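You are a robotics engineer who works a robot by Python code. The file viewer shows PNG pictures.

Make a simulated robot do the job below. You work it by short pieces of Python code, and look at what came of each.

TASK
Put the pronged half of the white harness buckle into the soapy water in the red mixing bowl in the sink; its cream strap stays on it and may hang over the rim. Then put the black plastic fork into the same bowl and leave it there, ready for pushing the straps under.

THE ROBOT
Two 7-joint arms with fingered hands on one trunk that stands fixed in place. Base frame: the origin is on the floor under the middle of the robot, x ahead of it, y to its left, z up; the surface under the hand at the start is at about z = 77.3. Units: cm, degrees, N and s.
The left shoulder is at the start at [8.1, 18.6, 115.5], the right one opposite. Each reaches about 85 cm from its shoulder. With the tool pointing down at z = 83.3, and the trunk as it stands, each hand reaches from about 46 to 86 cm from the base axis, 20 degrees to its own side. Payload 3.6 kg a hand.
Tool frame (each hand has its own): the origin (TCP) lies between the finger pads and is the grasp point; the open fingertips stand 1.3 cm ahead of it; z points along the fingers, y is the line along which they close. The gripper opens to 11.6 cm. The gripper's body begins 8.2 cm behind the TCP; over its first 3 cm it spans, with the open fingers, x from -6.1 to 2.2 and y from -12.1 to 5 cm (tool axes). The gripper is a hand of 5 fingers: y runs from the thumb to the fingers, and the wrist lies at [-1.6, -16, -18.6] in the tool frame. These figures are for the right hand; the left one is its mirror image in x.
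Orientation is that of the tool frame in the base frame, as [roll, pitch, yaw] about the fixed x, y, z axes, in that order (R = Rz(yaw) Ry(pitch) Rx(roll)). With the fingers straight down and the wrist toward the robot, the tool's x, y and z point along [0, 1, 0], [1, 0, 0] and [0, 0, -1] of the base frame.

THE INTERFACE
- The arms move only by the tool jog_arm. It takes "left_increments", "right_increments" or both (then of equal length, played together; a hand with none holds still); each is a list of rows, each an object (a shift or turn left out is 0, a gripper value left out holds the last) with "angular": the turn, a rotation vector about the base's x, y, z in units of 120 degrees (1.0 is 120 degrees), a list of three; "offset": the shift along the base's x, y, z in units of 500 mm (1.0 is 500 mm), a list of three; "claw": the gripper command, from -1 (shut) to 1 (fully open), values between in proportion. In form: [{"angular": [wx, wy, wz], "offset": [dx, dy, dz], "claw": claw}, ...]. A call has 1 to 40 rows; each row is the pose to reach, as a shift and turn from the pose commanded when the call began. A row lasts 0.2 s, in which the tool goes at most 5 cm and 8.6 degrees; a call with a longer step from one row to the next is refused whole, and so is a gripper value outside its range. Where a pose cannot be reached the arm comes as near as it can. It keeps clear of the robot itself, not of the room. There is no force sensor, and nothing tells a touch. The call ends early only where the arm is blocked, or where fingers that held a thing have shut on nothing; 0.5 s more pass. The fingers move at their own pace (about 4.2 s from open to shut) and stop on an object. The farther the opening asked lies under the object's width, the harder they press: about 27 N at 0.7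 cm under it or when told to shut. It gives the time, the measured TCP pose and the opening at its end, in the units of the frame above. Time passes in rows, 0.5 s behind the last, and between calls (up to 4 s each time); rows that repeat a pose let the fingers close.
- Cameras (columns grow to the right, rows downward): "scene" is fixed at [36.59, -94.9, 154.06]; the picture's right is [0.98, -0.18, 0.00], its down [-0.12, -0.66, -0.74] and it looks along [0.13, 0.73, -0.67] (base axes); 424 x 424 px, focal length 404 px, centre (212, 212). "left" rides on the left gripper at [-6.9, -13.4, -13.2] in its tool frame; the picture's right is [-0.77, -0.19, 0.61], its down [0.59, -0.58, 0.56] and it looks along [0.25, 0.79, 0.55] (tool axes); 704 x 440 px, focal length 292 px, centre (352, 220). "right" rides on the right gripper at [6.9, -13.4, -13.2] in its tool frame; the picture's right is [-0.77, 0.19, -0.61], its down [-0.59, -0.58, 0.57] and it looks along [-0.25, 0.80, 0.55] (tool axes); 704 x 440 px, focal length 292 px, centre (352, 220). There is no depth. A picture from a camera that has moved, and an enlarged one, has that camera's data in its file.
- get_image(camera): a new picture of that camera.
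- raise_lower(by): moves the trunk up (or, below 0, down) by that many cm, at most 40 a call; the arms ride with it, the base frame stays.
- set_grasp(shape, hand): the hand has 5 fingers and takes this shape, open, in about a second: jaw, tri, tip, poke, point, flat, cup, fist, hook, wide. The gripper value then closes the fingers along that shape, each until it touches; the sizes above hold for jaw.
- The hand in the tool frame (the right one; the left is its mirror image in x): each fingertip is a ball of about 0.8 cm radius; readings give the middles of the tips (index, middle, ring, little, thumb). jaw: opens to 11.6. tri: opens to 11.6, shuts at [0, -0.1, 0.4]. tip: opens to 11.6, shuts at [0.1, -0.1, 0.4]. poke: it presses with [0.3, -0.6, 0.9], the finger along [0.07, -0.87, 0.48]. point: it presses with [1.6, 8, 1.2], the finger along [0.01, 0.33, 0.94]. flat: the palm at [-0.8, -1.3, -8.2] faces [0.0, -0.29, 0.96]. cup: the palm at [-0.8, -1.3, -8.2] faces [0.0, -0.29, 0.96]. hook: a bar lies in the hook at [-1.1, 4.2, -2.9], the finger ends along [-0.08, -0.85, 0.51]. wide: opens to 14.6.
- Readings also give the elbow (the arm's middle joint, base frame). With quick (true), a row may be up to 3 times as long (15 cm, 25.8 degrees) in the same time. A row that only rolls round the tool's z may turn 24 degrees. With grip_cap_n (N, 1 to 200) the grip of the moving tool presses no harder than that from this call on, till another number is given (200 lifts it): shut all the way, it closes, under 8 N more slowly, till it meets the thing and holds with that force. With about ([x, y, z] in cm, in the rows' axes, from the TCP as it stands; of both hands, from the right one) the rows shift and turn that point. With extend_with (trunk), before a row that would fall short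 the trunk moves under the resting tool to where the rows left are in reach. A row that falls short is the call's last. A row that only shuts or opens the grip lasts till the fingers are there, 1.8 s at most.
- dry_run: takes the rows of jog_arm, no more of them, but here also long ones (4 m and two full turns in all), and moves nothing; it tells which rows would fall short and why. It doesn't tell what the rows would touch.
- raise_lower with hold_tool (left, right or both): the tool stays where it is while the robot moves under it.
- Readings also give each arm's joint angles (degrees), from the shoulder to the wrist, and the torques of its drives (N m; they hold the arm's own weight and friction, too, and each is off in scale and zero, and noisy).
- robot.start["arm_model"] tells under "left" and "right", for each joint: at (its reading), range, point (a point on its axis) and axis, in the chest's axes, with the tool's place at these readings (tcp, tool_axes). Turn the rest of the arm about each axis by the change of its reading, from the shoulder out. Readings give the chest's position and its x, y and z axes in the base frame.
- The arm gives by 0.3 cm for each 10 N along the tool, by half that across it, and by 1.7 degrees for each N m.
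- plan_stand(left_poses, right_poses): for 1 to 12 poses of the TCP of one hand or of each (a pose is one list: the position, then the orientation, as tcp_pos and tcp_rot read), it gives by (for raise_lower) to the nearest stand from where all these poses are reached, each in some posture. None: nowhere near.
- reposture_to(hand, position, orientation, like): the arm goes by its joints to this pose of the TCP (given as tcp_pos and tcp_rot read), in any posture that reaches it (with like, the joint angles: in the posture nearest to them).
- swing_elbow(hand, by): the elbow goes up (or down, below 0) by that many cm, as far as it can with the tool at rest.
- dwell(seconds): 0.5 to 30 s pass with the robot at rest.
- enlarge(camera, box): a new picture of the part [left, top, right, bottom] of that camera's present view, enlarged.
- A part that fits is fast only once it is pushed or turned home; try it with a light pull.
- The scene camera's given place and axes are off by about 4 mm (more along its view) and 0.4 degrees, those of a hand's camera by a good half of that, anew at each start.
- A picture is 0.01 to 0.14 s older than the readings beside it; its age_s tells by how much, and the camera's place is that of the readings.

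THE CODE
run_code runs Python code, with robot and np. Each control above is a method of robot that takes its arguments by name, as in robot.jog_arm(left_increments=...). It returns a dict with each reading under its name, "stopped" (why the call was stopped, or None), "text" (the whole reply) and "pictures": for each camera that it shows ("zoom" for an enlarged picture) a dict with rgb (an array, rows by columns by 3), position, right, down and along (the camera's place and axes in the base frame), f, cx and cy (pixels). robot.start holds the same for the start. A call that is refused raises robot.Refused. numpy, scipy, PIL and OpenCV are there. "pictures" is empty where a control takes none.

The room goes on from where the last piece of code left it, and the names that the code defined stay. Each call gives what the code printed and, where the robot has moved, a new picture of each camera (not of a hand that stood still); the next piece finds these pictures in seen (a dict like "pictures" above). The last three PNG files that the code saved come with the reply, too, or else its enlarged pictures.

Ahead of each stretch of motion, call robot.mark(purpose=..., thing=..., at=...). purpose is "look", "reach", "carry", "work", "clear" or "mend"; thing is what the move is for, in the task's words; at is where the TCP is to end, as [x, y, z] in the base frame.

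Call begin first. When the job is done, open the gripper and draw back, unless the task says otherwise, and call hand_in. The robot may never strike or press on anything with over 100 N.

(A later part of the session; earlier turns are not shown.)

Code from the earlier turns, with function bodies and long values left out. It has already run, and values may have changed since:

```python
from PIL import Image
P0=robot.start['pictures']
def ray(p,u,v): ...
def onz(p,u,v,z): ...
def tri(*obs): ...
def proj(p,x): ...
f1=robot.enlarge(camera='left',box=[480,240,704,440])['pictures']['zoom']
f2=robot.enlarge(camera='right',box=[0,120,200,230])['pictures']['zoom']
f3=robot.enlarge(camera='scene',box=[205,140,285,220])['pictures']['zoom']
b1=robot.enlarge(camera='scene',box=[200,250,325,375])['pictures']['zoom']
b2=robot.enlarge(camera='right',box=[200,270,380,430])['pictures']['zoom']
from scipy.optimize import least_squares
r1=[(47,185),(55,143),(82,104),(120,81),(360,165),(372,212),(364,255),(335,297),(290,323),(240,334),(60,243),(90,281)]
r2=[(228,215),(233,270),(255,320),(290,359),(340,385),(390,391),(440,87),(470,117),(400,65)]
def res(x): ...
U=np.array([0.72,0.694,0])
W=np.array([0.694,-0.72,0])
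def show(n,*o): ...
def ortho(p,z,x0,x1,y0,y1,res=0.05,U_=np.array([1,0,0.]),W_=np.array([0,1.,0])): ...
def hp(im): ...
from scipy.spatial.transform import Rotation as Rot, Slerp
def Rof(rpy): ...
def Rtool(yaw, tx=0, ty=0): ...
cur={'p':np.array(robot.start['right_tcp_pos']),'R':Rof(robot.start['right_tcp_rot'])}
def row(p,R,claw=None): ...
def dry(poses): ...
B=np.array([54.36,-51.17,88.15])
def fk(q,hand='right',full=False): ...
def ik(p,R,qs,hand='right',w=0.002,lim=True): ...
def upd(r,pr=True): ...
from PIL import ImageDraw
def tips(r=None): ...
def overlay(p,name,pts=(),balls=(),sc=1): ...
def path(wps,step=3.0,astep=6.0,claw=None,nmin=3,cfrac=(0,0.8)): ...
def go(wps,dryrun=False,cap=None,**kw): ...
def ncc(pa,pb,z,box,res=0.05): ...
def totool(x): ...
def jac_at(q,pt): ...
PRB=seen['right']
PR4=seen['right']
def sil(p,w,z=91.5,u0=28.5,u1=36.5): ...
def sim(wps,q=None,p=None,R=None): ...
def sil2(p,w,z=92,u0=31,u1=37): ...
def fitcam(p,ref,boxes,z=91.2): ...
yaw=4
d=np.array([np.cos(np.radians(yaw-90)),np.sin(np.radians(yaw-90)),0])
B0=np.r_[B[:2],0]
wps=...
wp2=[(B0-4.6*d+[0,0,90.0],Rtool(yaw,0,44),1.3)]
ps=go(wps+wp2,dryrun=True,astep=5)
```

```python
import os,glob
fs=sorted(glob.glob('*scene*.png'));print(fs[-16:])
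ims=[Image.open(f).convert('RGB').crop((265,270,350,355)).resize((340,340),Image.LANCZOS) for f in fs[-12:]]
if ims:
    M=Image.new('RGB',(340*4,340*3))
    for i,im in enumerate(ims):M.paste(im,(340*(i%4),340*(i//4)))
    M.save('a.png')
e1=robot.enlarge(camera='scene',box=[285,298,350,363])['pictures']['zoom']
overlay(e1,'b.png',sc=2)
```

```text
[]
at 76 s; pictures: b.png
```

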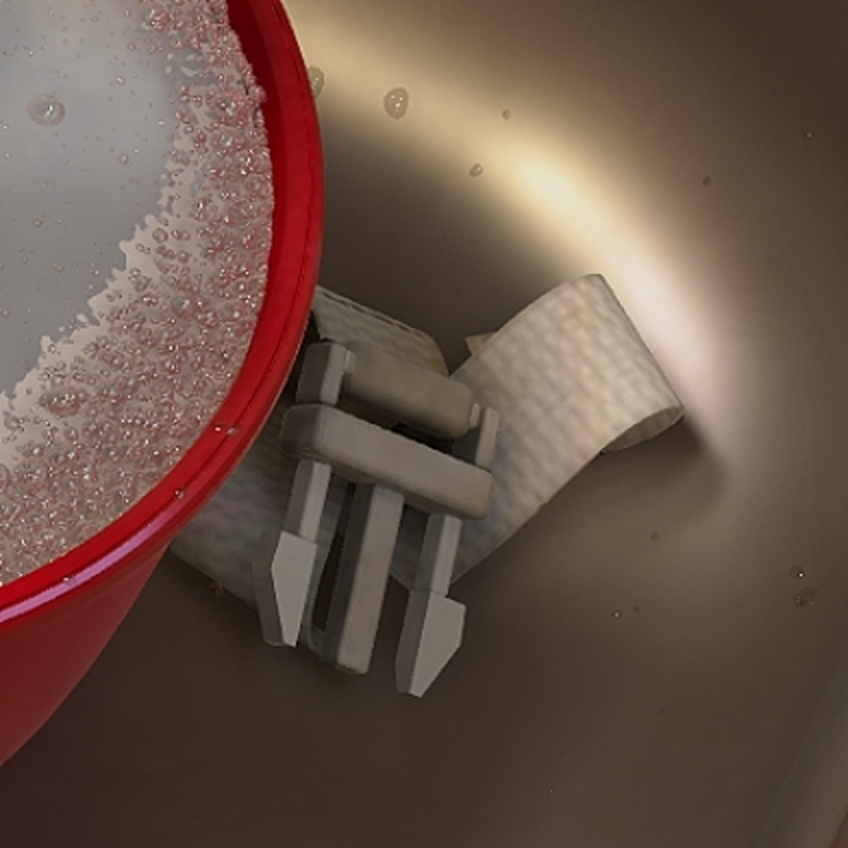

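```python
FP=np.array([58.56,-11.43,92.97]);FR=Rof([179.8,9.1,144.6])
robot.mark(purpose='mend',thing='black plastic fork',at=FP.tolist())
wb=[(B0-7.5*d+[0,0,99.5],Rtool(yaw,0,44),1.8),([57,-31,102.5],Rtool(22,0,22),2.4),([59,-15,99],Rtool(50,0,-6),2.6),(FP+[0,0,2.0],FR,1.6)]
r=go(wb,astep=5)
r=go([(FP,FR)],step=0.7)
n1d=robot.enlarge(camera='right',box=[232,200,392,320])['pictures']['zoom']
m3=robot.enlarge(camera='scene',box=[200,130,290,205])['pictures']['zoom']
e2=robot.enlarge(camera='scene',box=[200,230,400,424])['pictures']['zoom']
```

```text
stopped None
time 81.3
right_tcp_pos [58.43, -11.28, 95.02]
right_tcp_rot [179.8, 9.4, 144.6]
right_gripper_width 0.7
right_shape tri
right_fingertips [[0.88, 0.92, 0.42], [-0.93, 0.92, 0.45], [-2.63, -2.49, -6.26], [-3.71, -2.85, -6.91], [-0.01, -1.4, 0.38]]
right_joint angles [49.2, 55.1, -24.5, 106.1, 72.7, -64.2, -13.5]
right_joint torques [14.9, 6.69, 6.86, 2.49, 0.08, 1.33, 0.07]
right_elbow [27.1, -40.96, 103.34]
chest position [3.97, -0.07, 114.12]
tips [[58.31, -10.07, 94.47], [59.77, -11.1, 94.73], [58.26, -14.24, 101.62], [58.83, -15.09, 102.43], [57.68, -12.46, 94.64]]
stopped None
time 82.7
right_tcp_pos [58.55, -11.57, 93.01]
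right_tcp_rot [180.0, 8.7, 144.7]
right_gripper_width 0.7
right_shape tri
right_fingertips [[0.88, 0.92, 0.42], [-0.93, 0.92, 0.45], [-2.63, -2.49, -6.26], [-3.71, -2.85, -6.91], [-0.01, -1.4, 0.38]]
right_joint angles [47.3, 54.4, -25.2, 105.1, 72.1, -62.5, -15.1]
right_joint torques [14.83, 7.63, 7.02, 2.91, 0.11, 1.36, 0.07]
right_elbow [26.35, -40.87, 102.22]
chest position [3.97, -0.07, 114.12]
tips [[58.42, -10.35, 92.46], [59.89, -11.39, 92.71], [58.46, -14.56, 99.6], [59.04, -15.41, 100.4], [57.8, -12.75, 92.64]]
at 83 s; pictures: scene, right, 141_zoom.png, 142_zoom.png, 143_zoom.png
```

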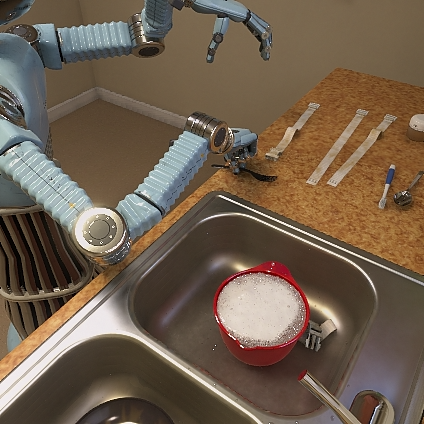

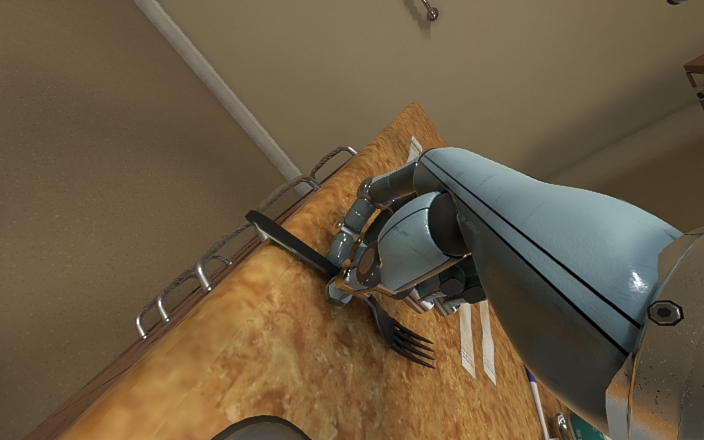

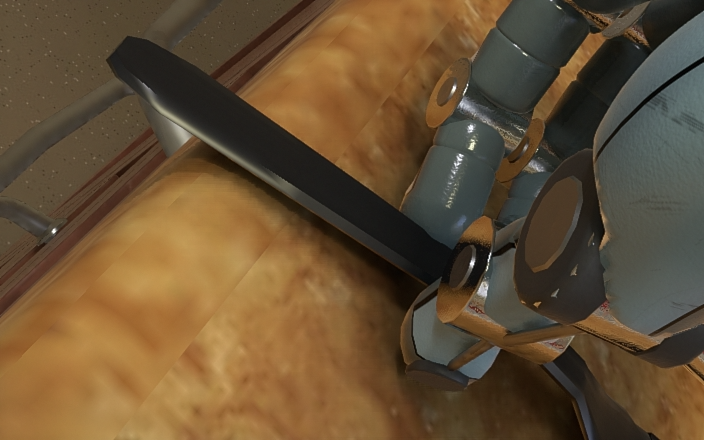

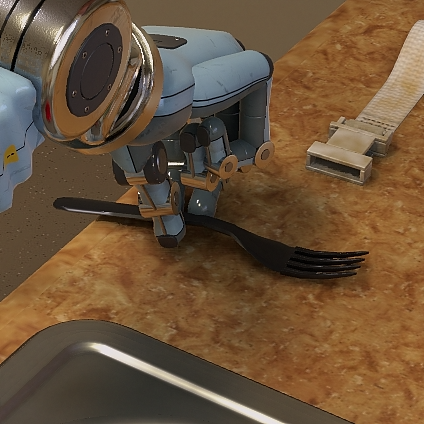

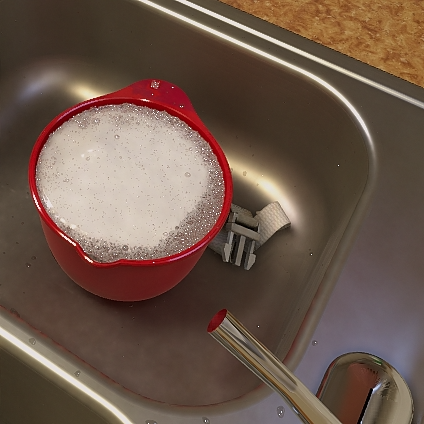

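```python
for nm,uv in (('prong tip c',(345,665)),('roller',(405,378)),('loop top',(630,350)),('loop end R',(680,410)),('loop end L',(595,275)),('strap left',(180,545))):
    for z in (77.5,79,80.5):
        q=onz(e1,uv[0]/2,uv[1]/2,z);print(nm,q.round(1),'u %.1f w %.1f r %.1f'%(q@U,q@W,np.linalg.norm(q[:2]-B[:2])))
# scale: tab to tab is 3.47 cm
a=ray(e1,272/2,562/2)[1];b=ray(e1,463/2,632/2)[1];print('range',3.47/np.arccos(a@b),'z',e1['position'][2]+a[2]*3.47/np.arccos(a@b))
```

```text
prong tip c [ 64.3 -56.5  77.5] u 7.1 w 85.3 r 11.2
prong tip c [ 63.7 -57.2  79. ] u 6.2 w 85.4 r 11.2
prong tip c [ 63.2 -58.   80.5] u 5.3 w 85.6 r 11.1
roller [ 67.1 -51.8  77.5] u 12.4 w 83.8 r 12.7
roller [ 66.5 -52.6  79. ] u 11.3 w 84.0 r 12.2
roller [ 65.9 -53.5  80.5] u 10.3 w 84.2 r 11.7
loop top [ 70.9 -51.9  77.5] u 15.0 w 86.6 r 16.6
loop top [ 70.3 -52.8  79. ] u 14.0 w 86.8 r 16.0
loop top [ 69.6 -53.6  80.5] u 12.9 w 86.9 r 15.4
loop end R [ 71.3 -53.1  77.5] u 14.5 w 87.7 r 17.0
loop end R [ 70.6 -53.9  79. ] u 13.4 w 87.8 r 16.5
loop end R [ 69.9 -54.8  80.5] u 12.3 w 88.0 r 16.0
loop end L [ 70.9 -50.5  77.5] u 16.0 w 85.6 r 16.6
loop end L [ 70.2 -51.3  79. ] u 14.9 w 85.7 r 15.9
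loop end L [ 69.6 -52.2  80.5] u 13.9 w 85.9 r 15.3
strap left [ 62.4 -54.   77.5] u 7.4 w 82.2 r 8.5
strap left [ 61.9 -54.8  79. ] u 6.5 w 82.4 r 8.4
strap left [ 61.4 -55.6  80.5] u 5.6 w 82.7 r 8.3
range 102.59296270566664 z 67.45879379597886
at 83 s; pictures: none, as the robot has not moved
```

```python
robot.mark(purpose='mend',thing='pronged half of the white harness buckle',at=[68,-52.5,97])
r=robot.jog_arm(right_increments=[{'claw':-0.45}]);cur['claw']=-0.45;upd(r,False)
FREF=robot.enlarge(camera='right',box=[232,200,392,320])['pictures']['zoom'];FP2=cur['p'].copy();FR2=cur['R'];print(FP2,r['right_tcp_rot'],r['right_gripper_width'])
T=12.5*U+85*W
wl=[(cur['p']+[0,0,4],cur['R'],1.5),([60,-20,101],Rtool(35,0,-4),2.5),([65,-40,101.5],Rtool(-18),3),(T+[0,0,97],Rtool(-44),2.2)]
sim(wl)
ps=go(wl,dryrun=True)
```

```text
[ 58.58 -11.6   92.99] [180.0, 8.7, 144.7] 3.28
[ 58.6 -11.6  97. ] [ 52.  56. -24. 105.  75. -66. -13.] 0.0 elbow [ 27.7 -40.8 104.3] w 48.6 wrist [ 48. -24. 116.]
[ 60. -20. 101.] [ 50.  64. -17. 105.  73. -70.   3.] 0.0 elbow [ 25.4 -43.8 107. ] w 49.1 wrist [ 47. -29. 120.]
[ 65.  -40.  101.5] [ 49.  68. -16.  93.  46. -78.  39.] 0.0 elbow [ 24.1 -45.1 108.7] w 49.2 wrist [ 49. -37. 120.]
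[ 68.  -52.5  97. ] [ 56.  62. -21.  67.  30. -75.  49.] 0.0 elbow [ 27.4 -42.6 108.2] w 49.6 wrist [ 55. -43. 116.]
25 rows, max step 3.07
every row is in reach
right fingertips at the last pose, as now bent (base frame): [[70.4, -53.4, 96.4], [69.1, -54.8, 96.4], [64.3, -52.4, 102.1], [63.4, -53.1, 102.9], [66.2, -50.8, 96.5]]
at 85 s; pictures: scene, right, 146_zoom.png
```

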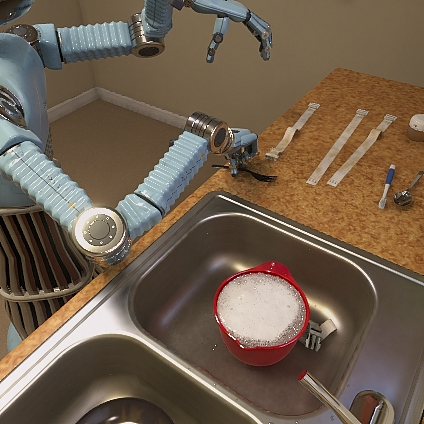

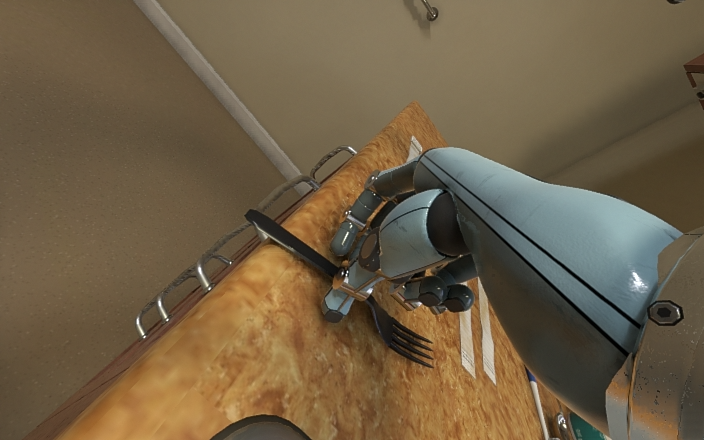

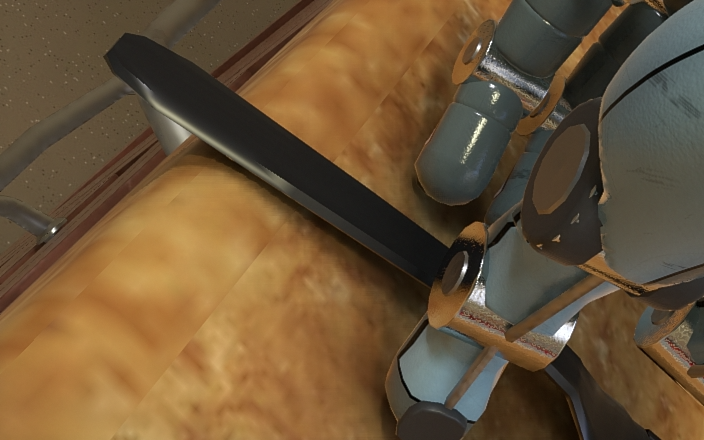

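```python
r=go(wl)
c1=robot.enlarge(camera='right',box=[170,290,350,420])['pictures']['zoom']
c2=robot.enlarge(camera='scene',box=[260,180,400,320])['pictures']['zoom']
overlay(c1,'a.png',sc=2);overlay(c2,'b.png',sc=2)
```

```text
stopped None
time 89.8
right_tcp_pos [67.93, -52.46, 97.01]
right_tcp_rot [180.0, 0.1, 46.2]
right_gripper_width 3.28
right_shape tri
right_fingertips [[1.04, 2.44, 0.49], [-0.87, 2.37, 0.51], [-2.48, -2.71, -5.19], [-3.68, -2.91, -5.96], [-0.06, -2.43, 0.45]]
right_joint angles [56.4, 62.9, -22.4, 67.2, 31.1, -74.5, 49.0]
right_joint torques [15.79, 11.36, 5.31, 3.8, -1.03, 0.93, 0.11]
right_elbow [27.2, -42.31, 108.51]
chest position [3.99, -0.02, 114.08]
tips [[70.41, -53.4, 96.52], [69.04, -54.73, 96.5], [64.26, -52.37, 102.2], [63.29, -53.09, 102.98], [66.13, -50.82, 96.56]]
at 90 s; pictures: scene, right, a.png, b.png
```

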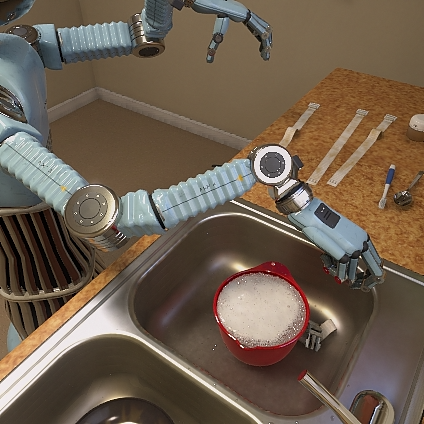

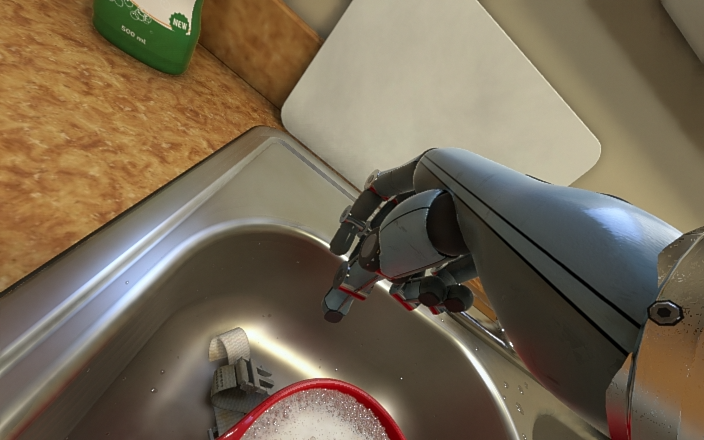

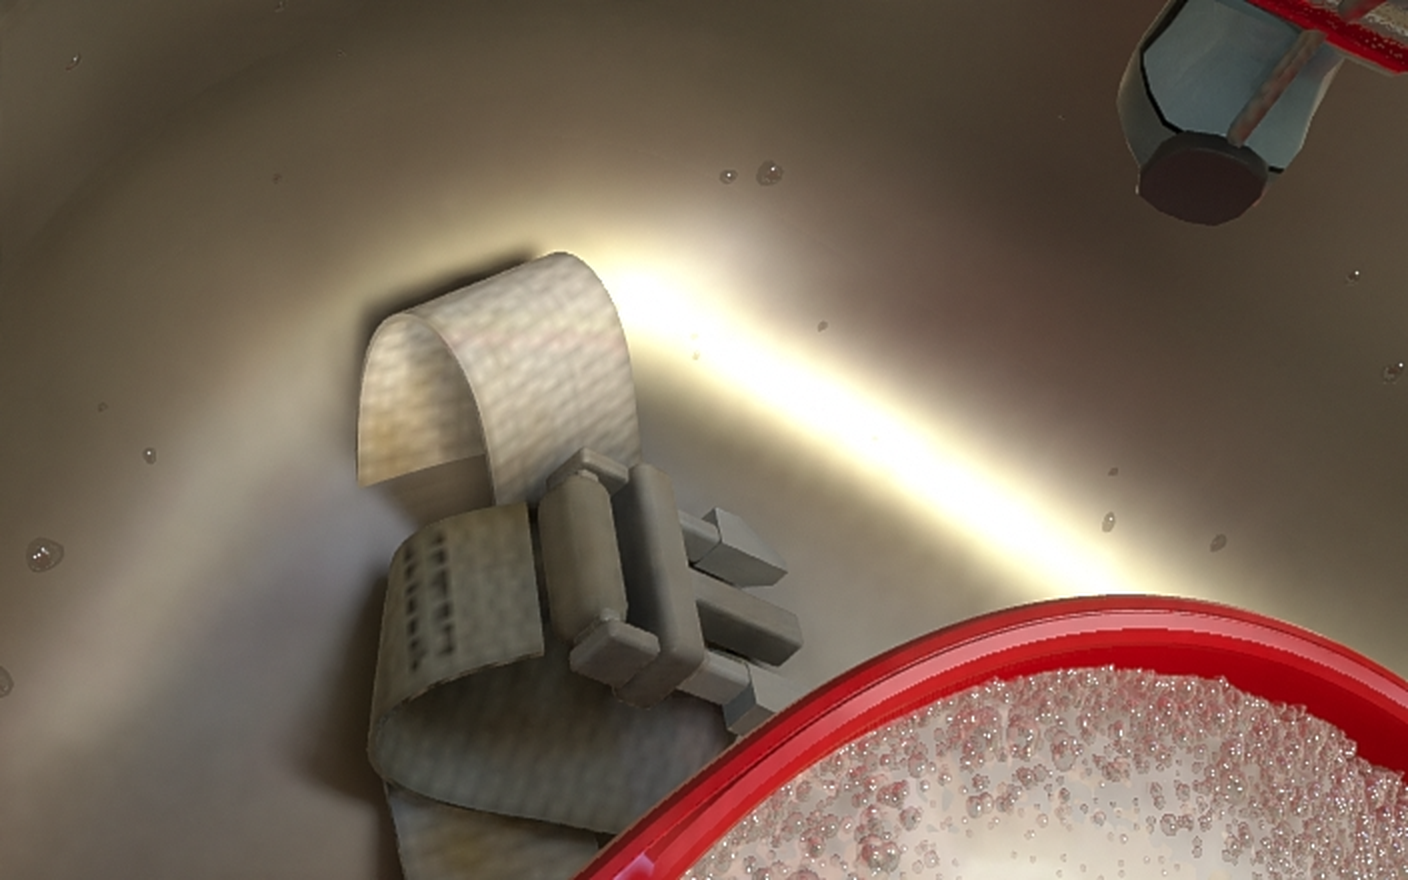

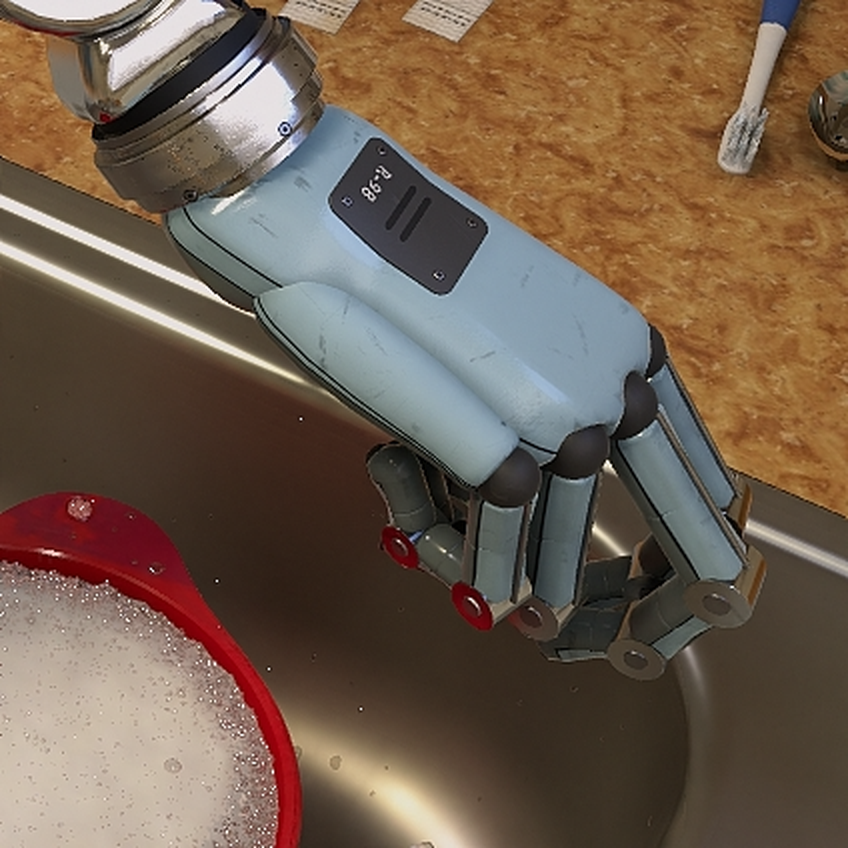

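```python
PR7=seen['right']
e1=robot.enlarge(camera='scene',box=[285,298,350,363])['pictures']['zoom']
h=lambda p,u,v:(p,u/2,v/2)
pairs={'prong c tip':[h(c1,800,645),h(e1,364,668)],'far prong tip':[h(c1,786,571),h(e1,421,695)],'far tab rear':[h(c1,717,508),h(e1,464,606)],
'far rear':[h(c1,587,449),h(e1,495,407)],'near rear':[h(c1,605,628),h(e1,328,345)],'near tab rear in':[h(c1,750,664),h(e1,316,542)],
'drop a':[h(c1,770,173),h(e1,804,595)],'drop b':[h(c1,728,177),h(e1,797,574)],'drop c':[h(c1,822,326),h(e1,655,536)],'drop d':[h(c1,44,555),h(e1,397,102)],'drop e':[h(c1,149,456),h(e1,476,170)],'drop f':[h(c1,102,407),h(e1,506,114)],'drop g':[h(c1,276,178),h(e1,706,181)],'drop h':[h(c1,73,60),h(e1,808,135)],
'strap end corner':[h(c1,359,486),h(e1,465,337)],'strap at roller':[h(c1,543,653),h(e1,312,312)]}
extra=[[(f1,479,17),(f2,638,217),(f3,370,241)],[(f1,534,20),(f2,647,255),(f3,349,266)],[(f1,485,410),(f2,12,201),(f3,36,149)],[(f1,469,97),(f2,527,218),(f3,291,226)],
[(PRB,257,175),(PR4,256,254),(b2,284,46),(b1,248,46)],[(PRB,268,260),(PR4,253,328),(b2,319,170),(b1,187,130)]]
def cal(p,x):
    q=dict(p);q['position']=p['position']+x[:3];R=Rot.from_rotvec(x[3:],degrees=True)
    for k in('right','down','along'):q[k]=R.apply(p[k])
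    return q
def tri_res(obs):
    A=np.zeros((3,3));b=np.zeros(3);rs=[]
    for p,u,v in obs:
        o,d_=ray(p,u,v);M=np.eye(3)-np.outer(d_,d_);A+=M;b+=M@o;rs.append((o,M))
    x=np.linalg.solve(A,b);return np.concatenate([M@(x-o) for o,M in rs])
def rf(x):
    out=[x[:3]/0.6*0.08,x[3:]/0.4*0.08]
    for o in list(pairs.values())[:-1]+extra:
        out.append(tri_res(o[:-1]+[(cal(o[-1][0],x),)+tuple(o[-1][1:])]))
    return np.concatenate(out)
s=least_squares(rf,np.zeros(6),loss='soft_l1',f_scale=0.1);SC=s.x;print(SC.round(2))
def sh(n,*o):
    x,e=tri(*o);print(f'{n:20s}',x,e,'u %.2f w %.2f r %.2f'%(x@U,x@W,np.linalg.norm(x[:2]-B[:2])));return x
HP={k:sh(k,o[0],(cal(o[1][0],SC),)+o[1][1:]) for k,o in pairs.items()}
rimpts=[(cal(b1,SC),r1),(b2,r2),(c1,[(285,440),(365,370),(450,320),(520,299),(580,298),(650,313),(703,340)]),(PRB,[(158,310),(163,275),(180,240),(200,215),(160,345),(175,390),(413,350),(408,315)])]
def res(x):
    return [np.hypot(*(onz(p,u,v,x[2])[:2]-x[:2]))-x[3] for p,pts in rimpts for u,v in pts]
s=least_squares(res,[55,-51,88,9],loss='soft_l1',f_scale=0.1);print(s.x,np.round(s.fun,2))
c2c=cal(c2,SC)
c3=robot.enlarge(camera='right',box=[310,140,510,330])['pictures']['zoom']
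c4=robot.enlarge(camera='right',box=[0,130,540,440])['pictures']['zoom']
overlay(c3,'a.png',sc=2);overlay(c4,'b.png',sc=2)
```

```text
[ 0.19  0.82 -0.07  0.03 -0.04 -0.3 ]
prong c tip          [ 64.8  -55.85  77.51] [0.17, 0.17] u 7.90 w 85.18 r 11.44
far prong tip        [ 65.83 -56.21  76.96] [0.06, 0.06] u 8.39 w 86.16 r 12.53
far tab rear         [ 67.   -55.1   77.39] [0.02, 0.02] u 10.00 w 86.17 r 13.24
far rear             [ 68.26 -52.62  78.85] [0.04, 0.04] u 12.63 w 85.26 r 13.98
near rear            [ 65.65 -51.71  79.99] [0.11, 0.11] u 11.38 w 82.79 r 11.30
near tab rear in     [ 64.6  -54.29  78.69] [0.02, 0.02] u 8.83 w 83.92 r 10.70
drop a               [ 71.64 -56.72  79.03] [0.02, 0.02] u 12.22 w 90.56 r 18.15
drop b               [ 71.86 -56.17  78.65] [0.01, 0.01] u 12.76 w 90.31 r 18.20
drop c               [ 68.9  -56.06  80.45] [0.2, 0.2] u 10.70 w 88.18 r 15.34
drop d               [ 69.38 -45.96  77.52] [0.0, 0.0] u 18.06 w 81.24 r 15.90
drop e               [ 70.29 -47.38  77.32] [0.0, 0.0] u 17.73 w 82.89 r 16.37
drop f               [ 70.98 -46.76  77.89] [0.01, 0.01] u 18.65 w 82.93 r 17.20
drop g               [ 73.38 -49.15  78.75] [0.01, 0.01] u 18.72 w 86.31 r 19.13
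drop h               [ 76.51 -47.37  76.7 ] [0.02, 0.02] u 22.21 w 87.20 r 22.47
strap end corner     [ 69.11 -50.14  76.8 ] [0.03, 0.03] u 14.96 w 84.06 r 14.79
strap at roller      [ 65.69 -50.94  79.74] [0.09, 0.09] u 11.94 w 82.27 r 11.33
[ 54.5397447  -50.75351755  88.38882141   9.24859949] [-0.06 -0.02 -0.02 -0.22 -0.22 -0.07 -0.03  0.   -0.09 -0.12 -0.01 -0.11
 -0.11  0.12  0.18  0.13  0.01 -0.03 -0.08 -0.02 -0.17  0.08  0.03  0.04
  0.06  0.05  0.1   0.13  0.01  0.01 -0.05  0.05  0.05  0.05  0.04  0.19]
at 90 s; pictures: a.png, b.png
```

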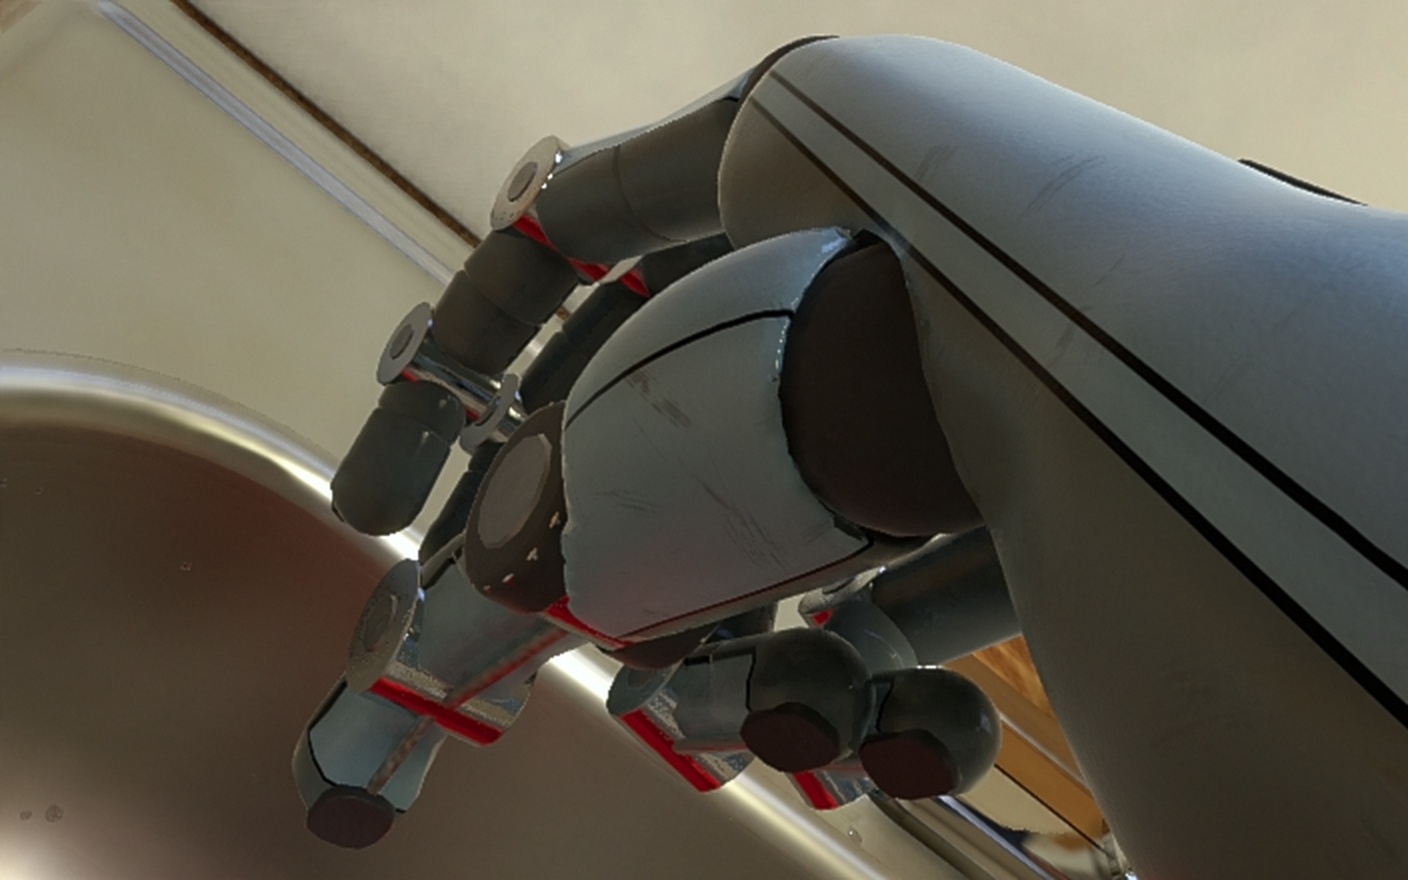

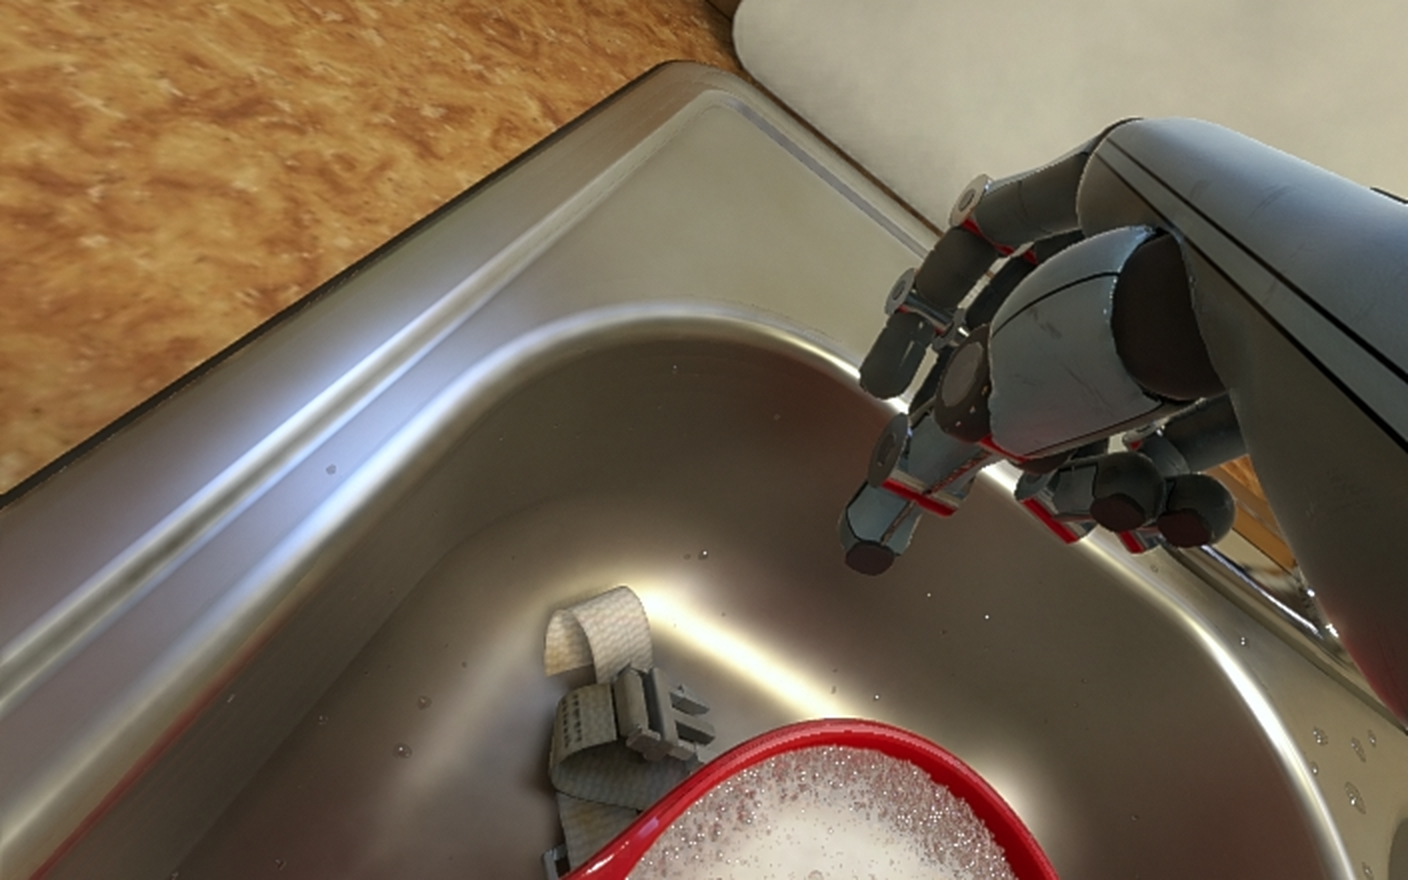

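```python
def onx(p,u,v,x):
    o,d_=ray(p,u/2,v/2);o=cur['R'].inv().apply(o-cur['p']);d_=cur['R'].inv().apply(d_);return (o+d_*(x-o[0])/d_[0]).round(2)
for n,u,v,x in (('litPIP',470,604,-5.8),('litDIP',399,546,-5.1),('litMCP',510,477,-5.0),('littip',392,468,-3.7),('ringPIP',535,618,-3.7),('ringMCP',583,452,-2.8),('midPIP',716,603,-1.75),('midDIP',636,660,-1.8),('midMCP',635,402,-0.6),('idxMCP',650,348,1.6),('palm edge rear',256,300,-6.0),('palm base',166,215,-5.0)):
    print(n,onx(c2c,u,v,x))
for n,u,v,x in (('idxPIP',520,182,2.15),('idxDIP',400,343,1.95),('thIP',376,622,1.1),('thMP',516,492,1.7)):
    print(n,onx(c3,u,v,x))
sc0=cal(P0['scene'],SC)
for uv in [(160,690),(330,530),(450,410),(540,355),(640,330),(740,335),(830,372),(1000,485),(1180,625),(1260,740),(1320,870)]:
    q=onz(c4,uv[0]/2,uv[1]/2,90.3);print('rim',round(q@U,1),round(q@W,1))
for n,a,b in (('drop i',(1108,521),(662,710)),('drop j',(1113,471),(553,790)),('k',(696,343),(637,609)),('l',(696,356),(617,614))):
    sh(n,h(c1,*a),h(cal(e1,SC),*b))
q=onz(c4,555/2,860/2,76.8);print('adjuster',q,q@U,q@W)
```

```text
litPIP [-5.8  0.7 -4.8]
litDIP [-5.1  -1.62 -4.98]
litMCP [-5.    0.55 -9.08]
littip [-3.7  -2.62 -6.24]
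ringPIP [-3.7   2.18 -3.01]
ringMCP [-2.8   1.82 -8.77]
midPIP [-1.75  6.21 -4.41]
midDIP [-1.8   4.91 -1.02]
midMCP [-0.6   2.43 -9.09]
idxMCP [ 1.6   2.14 -9.11]
palm edge rear [ -6.    -6.66 -12.42]
palm base [ -5.    -9.78 -13.07]
idxPIP [ 2.15  7.33 -2.98]
idxDIP [1.95 5.97 0.27]
thIP [ 1.1  -0.6  -0.34]
thMP [ 1.7  -1.47 -4.24]
rim 22.3 75.7
rim 22.3 79.3
rim 22.4 83.1
rim 21.8 86.1
rim 20.2 89.1
rim 17.4 91.6
rim 13.8 92.9
rim 5.0 93.7
rim -5.9 93.5
rim -10.7 90.7
rim -13.5 86.9
drop i               [ 65.72 -59.39  82.2 ] [1.54, 1.54] u 6.10 w 88.37 r 14.02
drop j               [ 65.31 -60.01  81.13] [0.34, 0.34] u 5.38 w 88.53 r 14.07
k                    [ 69.67 -55.59  77.26] [0.04, 0.04] u 11.58 w 88.38 r 15.94
l                    [ 69.43 -55.56  77.16] [0.02, 0.02] u 11.43 w 88.19 r 15.70
adjuster [ 63.12777445 -49.31886644  76.8       ] 11.224704295323617 79.32025930924156
at 90 s; pictures: none, as the robot has not moved
```

```python
e1c=cal(e1,SC)
obs=[((0,1.15,.25),c1,786,571),((0,1.15,.25),e1c,421,695),((1.68,1.73,.25),c1,717,508),((1.68,1.73,.25),e1c,464,606),((1.68,-1.02,.25),c1,750,664),((1.68,-1.02,.25),e1c,316,542),
((4.78,1.56,.35),c1,587,449),((4.78,1.56,.35),e1c,495,407),((4.78,-1.56,.35),c1,605,628),((4.78,-1.56,.35),e1c,328,345),((0,-1.15,.25),e1c,290,645),((1.68,-1.73,.25),e1c,285,532),((2.95,-1.62,.55),c1,700,665),((2.95,1.62,.55),c1,665,472),((2.95,1.62,.55),e1c,488,497),((2.95,-1.62,.55),e1c,315,432)]
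def rb(x):
    R=Rot.from_rotvec(x[3:]);out=[]
    for m,p,u,v in obs:
        X=x[:3]+R.apply([m[0],-m[1],m[2]]);o,d_=ray(p,u/2,v/2);out.append(np.cross(X-o,d_))
    return np.concatenate(out)
s=least_squares(rb,[64.8,-55.8,77.2,0,0,1.05]);BR=Rot.from_rotvec(s.x[3:]);BT=s.x[:3];print(BT,BR.as_euler('xyz',degrees=True),np.abs(s.fun).max())
for sv in (0,3.3,4.2,4.8):print(sv,[(BT+BR.apply([sv,t,0])).round(2) for t in (1.65,0,-1.65)])
BC=np.array([54.54,-50.75])
def hand_spheres(gap):
    k=(gap-3.2)/2
    ch=[[(1.6,2.1,-9.1,1.1),(1.3,5.9+0.4*k,-3.9-.3*k,.95),(1.1,4.8+.6*k,-.5-.5*max(k,0),.85),(.95,2.5+k,.45,.75)],
    [(-.6,2.4,-9.1,1.1),(-.85,6.2+.4*k,-4.3-.3*k,.95),(-.95,4.9+.6*k,-.9-.5*max(k,0),.85),(-.9,2.5+k,.45,.75)],
    [(-2.8,1.8,-8.8,1.1),(-2.85,2.2,-3.3,.95),(-2.7,-1,-3.2,.9),(-2.5,-2.7,-5.2,.8)],[(-5,.55,-9.1,1.1),(-4.9,.7,-4.8,1.),(-4.3,-1.6,-4.9,.9),(-3.7,-2.9,-6,.8)],
    [(0,-2.45-k,.45,.95),(0,-1.3-1.1*max(k,0),-1.3,1.2),(.5,-2.14-.5*abs(k),-5,1.6),(.8,-3.5,-8.5,1.8)]]
    for x in (-4.6,-2.8,-1,.8):ch.append([(x,1,-9.7,1.6),(x,-5,-11.8,2.0),(x*.8-.3,-9.5,-14,2.0)])
    ch+= [[(-1.6,-11.5,-15,4.2),(-1.6,-16,-18.6,6.5)],[(6.9,-14,-13.8,2.6),(2,-13,-15,1.5)]]
    S=[];L=[]
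    for j,c in enumerate(ch):
        c=np.array(c,float)
        for a,b in zip(c[:-1],c[1:]):
            for t in np.linspace(0,1,5):S.append(a+(b-a)*t);L.append(j)
    return np.array(S),np.array(L)
def d_sink(X):
    u=X@U;w=X@W;z=X[:,2];rho=np.hypot(np.maximum(np.maximum(u-11.5,-4.5-u),0),np.maximum(np.maximum(w-82.8,62-w),0))
    a=np.linspace(0,np.pi/2,12);prof=np.r_[[[0,76.5],[1,76.5],[2,76.5]],np.c_[2.7+7*np.sin(a),83.5-7*np.cos(a)],np.c_[np.linspace(9.7,10.7,12),np.linspace(83.5,90.5,12)],np.c_[np.linspace(11,30,25),np.full(25,91.6)]]
    dd=np.hypot(rho[:,None]-prof[:,0],z[:,None]-prof[:,1]).min(1)
    return np.where(z>=np.interp(rho,prof[:,0],prof[:,1]),dd,-dd)
def d_bowl(X):
    v=X[:,:2]-BC;r=np.linalg.norm(v,axis=1);z=X[:,2];ang=np.degrees(np.arctan2(v[:,1],v[:,0]))
    ro=9.3+2.7*np.exp(-((ang-62)/20)**2)
    d1=np.hypot(np.maximum(r-ro,0),np.maximum(np.abs(z-88.0)-0.5,0))
    rw=np.interp(z,[76.5,79,82,85,88],[6,7.2,8,8.5,8.8]);d2=np.where(z<88,r-rw,99)
    return np.minimum(d1,d2)
names=['index','middle','ring','little','thumb','palm','palm','palm','palm','wrist','cam']
def clear(p,R,gap):
    S,L=hand_spheres(gap);X=p+R.apply(S[:,:3]);a=d_sink(X)-S[:,3];b=d_bowl(X)-S[:,3]
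    return round(a.min(),2),names[L[a.argmin()]],S[a.argmin(),:3].round(1).tolist(),round(b.min(),2),names[L[b.argmin()]],S[b.argmin(),:3].round(1).tolist()
for sv in (3.9,5.8):
  C=BT+BR.apply([min(sv,4.8),0,0])+(sv-min(sv,4.8))*np.array([.4,.9,0]);print('centre',C.round(2))
  out=[]
  for yw in (-50,-40,-30,-20,-10):
    for tx in (0,5,10,15,20,25):
        for ty in (-20,-10,0,10,20):
            R=Rtool(yw,tx,ty);p=C-R.apply([0,0,.5]);c=clear(p,R,4.4 if sv<5 else 3.6);out.append((min(c[0],c[3]),yw,tx,ty,c))
  for o in sorted(out,key=lambda o:-o[0])[:14]:print(o)
```

```text
[ 64.74202565 -55.75354119  77.35083869] [ 27.07953065 -22.52583608  60.87503074] 0.25908672277865463
0 [array([ 63.32, -55.29,  78.04]), array([ 64.74, -55.75,  77.35]), array([ 66.17, -56.22,  76.66])]
3.3 [array([ 64.8 , -52.63,  79.31]), array([ 66.23, -53.09,  78.62]), array([ 67.65, -53.55,  77.92])]
4.2 [array([ 65.21, -51.9 ,  79.65]), array([ 66.63, -52.36,  78.96]), array([ 68.05, -52.83,  78.27])]
4.8 [array([ 65.48, -51.42,  79.88]), array([ 66.9 , -51.88,  79.19]), array([ 68.32, -52.34,  78.5 ])]
centre [ 66.5  -52.61  78.84]
(np.float64(0.3), -30, 10, -10, (np.float64(0.3), 'index', [1.1, 5.2, -0.8], np.float64(0.4), 'little', [-3.7, -2.9, -6.0]))
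(np.float64(0.27), -20, 10, -20, (np.float64(0.27), 'index', [1.1, 5.2, -0.8], np.float64(0.51), 'thumb', [0.8, -3.5, -8.5]))
(np.float64(0.16), -30, 10, -20, (np.float64(0.16), 'index', [1.1, 5.2, -0.8], np.float64(0.46), 'little', [-3.7, -2.9, -6.0]))
(np.float64(0.13), -10, 15, -10, (np.float64(0.13), 'middle', [-0.8, 6.4, -4.5], np.float64(0.18), 'thumb', [0.8, -3.5, -8.5]))
(np.float64(0.11), -30, 5, -20, (np.float64(0.48), 'index', [1.1, 5.2, -0.8], np.float64(0.11), 'little', [-3.7, -2.9, -6.0]))
(np.float64(0.06), -40, 10, -10, (np.float64(0.24), 'index', [1.1, 5.2, -0.8], np.float64(0.06), 'little', [-3.7, -2.9, -6.0]))
(np.float64(0.03), -20, 15, -10, (np.float64(0.03), 'middle', [-0.8, 6.4, -4.5], np.float64(0.63), 'thumb', [0.8, -3.5, -8.5]))
(np.float64(-0.01), -10, 15, 0, (np.float64(-0.0), 'middle', [-0.8, 6.4, -4.5], np.float64(-0.01), 'thumb', [0.8, -3.5, -8.5]))
(np.float64(-0.04), -30, 15, -10, (np.float64(-0.04), 'middle', [-0.8, 6.4, -4.5], np.float64(0.81), 'little', [-3.7, -2.9, -6.0]))
(np.float64(-0.06), -10, 15, -20, (np.float64(-0.06), 'index', [1.1, 5.2, -0.8], np.float64(0.47), 'thumb', [0.8, -3.5, -8.5]))
(np.float64(-0.08), -20, 15, 0, (np.float64(-0.08), 'middle', [-0.8, 6.4, -4.5], np.float64(0.17), 'thumb', [0.8, -3.5, -8.5]))
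(np.float64(-0.09), -40, 15, -10, (np.float64(-0.09), 'middle', [-0.8, 6.4, -4.5], np.float64(0.56), 'little', [-3.7, -2.9, -6.0]))
(np.float64(-0.1), -50, 15, -10, (np.float64(-0.1), 'index', [1.1, 5.2, -0.8], np.float64(0.35), 'little', [-3.7, -2.9, -6.0]))
(np.float64(-0.1), -20, 5, -20, (np.float64(0.57), 'index', [1.1, 5.2, -0.8], np.float64(-0.1), 'thumb', [0.8, -3.5, -8.5]))
centre [ 67.3  -50.98  79.19]
(np.float64(0.35), -30, 10, 0, (np.float64(0.55), 'index', [1.3, 6.0, -4.0], np.float64(0.35), 'little', [-3.7, -2.9, -6.0]))
(np.float64(0.34), -40, 15, 0, (np.float64(0.34), 'index', [1.3, 6.0, -4.0], np.float64(0.39), 'little', [-3.7, -2.9, -6.0]))
(np.float64(0.33), -30, 10, -10, (np.float64(0.33), 'index', [1.3, 6.0, -4.0], np.float64(0.46), 'little', [-3.7, -2.9, -6.0]))
(np.float64(0.29), -40, 10, -10, (np.float64(0.46), 'cam', [6.9, -14.0, -13.8], np.float64(0.29), 'little', [-3.7, -2.9, -6.0]))
(np.float64(0.28), -30, 15, 10, (np.float64(0.28), 'middle', [-0.8, 6.3, -4.4], np.float64(0.39), 'thumb', [0.8, -3.5, -8.5]))
(np.float64(0.27), -20, 5, -10, (np.float64(0.5), 'index', [1.3, 6.0, -4.0], np.float64(0.27), 'thumb', [0.8, -3.5, -8.5]))
(np.float64(0.25), -50, 15, -10, (np.float64(0.25), 'index', [1.3, 6.0, -4.0], np.float64(0.42), 'little', [-3.7, -2.9, -6.0]))
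(np.float64(0.23), -20, 10, 0, (np.float64(0.4), 'index', [1.3, 6.0, -4.0], np.float64(0.23), 'thumb', [0.8, -3.5, -8.5]))
(np.float64(0.22), -20, 10, -10, (np.float64(0.22), 'index', [1.3, 6.0, -4.0], np.float64(0.73), 'little', [-3.7, -2.9, -6.0]))
(np.float64(0.21), -20, 5, -20, (np.float64(0.21), 'index', [1.3, 6.0, -4.0], np.float64(0.38), 'little', [-3.7, -2.9, -6.0]))
(np.float64(0.19), -40, 20, 10, (np.float64(0.19), 'middle', [-0.8, 6.3, -4.4], np.float64(0.37), 'little', [-3.7, -2.9, -6.0]))
(np.float64(0.17), -30, 5, -10, (np.float64(0.62), 'index', [1.3, 6.0, -4.0], np.float64(0.17), 'little', [-3.7, -2.9, -6.0]))
(np.float64(0.17), -30, 15, 0, (np.float64(0.17), 'index', [1.3, 6.0, -4.0], np.float64(0.86), 'little', [-3.7, -2.9, -6.0]))
(np.float64(0.16), -20, 0, -20, (np.float64(0.54), 'index', [1.3, 6.0, -4.0], np.float64(0.16), 'little', [-3.7, -2.9, -6.0]))
at 90 s; pictures: none, as the robot has not moved
```

```python
C=BT+BR.apply([4.3,0,0])
for yw in (15,25,35,45,55,65):
    best=[]
    for tx in (-10,0,8):
        for ty in (-10,0,10,20,30):
            R=Rtool(yw,tx,ty);p=np.r_[C[:2],78.8];c=clear(p,R,5.5);best.append((min(c[0],c[3]),tx,ty,c))
    best.sort(key=lambda o:-o[0])
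    for b in best[:2]:
        R=Rtool(yw,b[1],b[2]);ps=robot.plan_stand(right_poses=[list(map(float,np.r_[p,R.as_euler('xyz',degrees=True)]))])
        print(yw,b[1:3],[x if not isinstance(x,np.floating) else float(x) for x in b[3]],'wrist',(p+R.apply([-1.6,-16,-18.6])).round(0),'|',ps['text'][:200])
```

```text
15 (8, 20) [-0.32, 'palm', [-4.6, 1.0, -9.7], 0.17, 'thumb', [0.8, -3.5, -8.5]] wrist [ 56. -63.  98.] | by: None
15 (8, 10) [0.17, 'middle', [-0.9, 3.6, 0.4], -0.61, 'thumb', [0.8, -3.5, -8.5]] wrist [ 55. -60.  99.] | by: None
25 (0, 20) [-0.17, 'palm', [-4.6, 1.0, -9.7], 0.01, 'thumb', [0.8, -3.5, -8.5]] wrist [ 55. -66.  96.] | by: None
25 (8, 10) [0.19, 'middle', [-0.9, 3.6, 0.4], -0.28, 'thumb', [0.8, -3.5, -8.5]] wrist [ 57. -62.  99.] | by: None
35 (8, 10) [0.22, 'middle', [-0.9, 3.6, 0.4], 0.09, 'thumb', [0.8, -3.5, -8.5]] wrist [ 59. -64.  99.] | by: None
35 (0, 20) [-0.35, 'wrist', [-1.6, -16.0, -18.6], 0.71, 'thumb', [0.8, -3.5, -8.5]] wrist [ 58. -68.  96.] | by: None
45 (8, 10) [0.28, 'middle', [-0.9, 3.6, 0.4], 0.49, 'thumb', [0.8, -3.5, -8.5]] wrist [ 61. -65.  99.] | by: None
45 (0, 10) [0.6, 'wrist', [-1.6, -16.0, -18.6], 0.01, 'thumb', [0.8, -3.5, -8.5]] wrist [ 59. -67.  97.] | by: None
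55 (8, 10) [0.36, 'palm', [-4.4, -6.1, -12.4], 0.91, 'thumb', [0.8, -3.5, -8.5]] wrist [ 63. -66.  99.] | by: None
55 (8, 0) [0.46, 'middle', [-0.9, 3.6, 0.4], -0.51, 'thumb', [0.8, -3.5, -8.5]] wrist [ 60. -64.  99.] | by: None
65 (8, 0) [0.54, 'middle', [-0.9, 3.6, 0.4], -0.16, 'thumb', [0.8, -3.5, -8.5]] wrist [ 63. -65.  99.] | by: None
65 (0, 0) [-0.16, 'wrist', [-1.6, -14.9, -17.7], -0.24, 'thumb', [0.8, -3.5, -8.5]] wrist [ 61. -67.  97.] | by: None
at 90 s; pictures: scene
```

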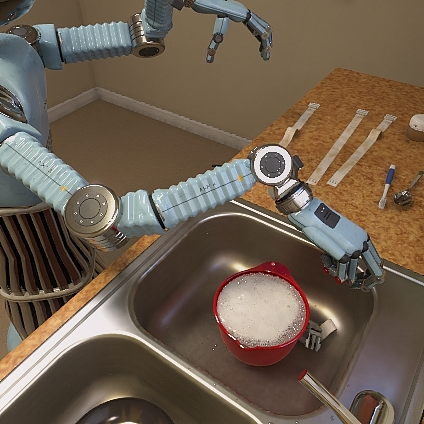

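```python
lh=cal(robot.enlarge(camera='scene',box=[185,0,285,75])['pictures']['zoom'],SC)
pl_=np.array(cur['r']['left_tcp_pos']);Rl=Rof(cur['r']['left_tcp_rot'])
S,L=hand_spheres(3.2)
def ov(p,name,X,r,sc=2):
    im=Image.fromarray(p['rgb']);im=im.resize((im.width*sc,im.height*sc),Image.LANCZOS);dr=ImageDraw.Draw(im)
    for x,rr in zip(X,r):
        a=(x-p['position'])@p['along']
        if a<2:continue
        u,v=proj(p,x)*sc;q=max(1,rr*p['f']/a*sc);dr.ellipse([u-q,v-q,u+q,v+q],outline='yellow')
    im.save(name)
m=(L<9)&(np.arange(len(L))%5%4==0)
ov(lh,'a.png',pl_+Rl.apply(S[m,:3]*[-1,1,1]),S[m,3])
m2_=(L<5)&(np.arange(len(L))%5%2==0)
ov(c3,'b.png',cur['p']+cur['R'].apply(S[m2_,:3]),S[m2_,3])
X=[np.r_[BC+r_*np.array([np.cos(a),np.sin(a)]),z] for z,r_ in zip([76.5,79,82,85,88.4],[6,7.2,8,8.5,9.25]) for a in np.linspace(0,6.28,60)]
ov(b2,'c.png',np.array(X),[0]*len(X))
```

```text
at 90 s; pictures: a.png, b.png, c.png
```

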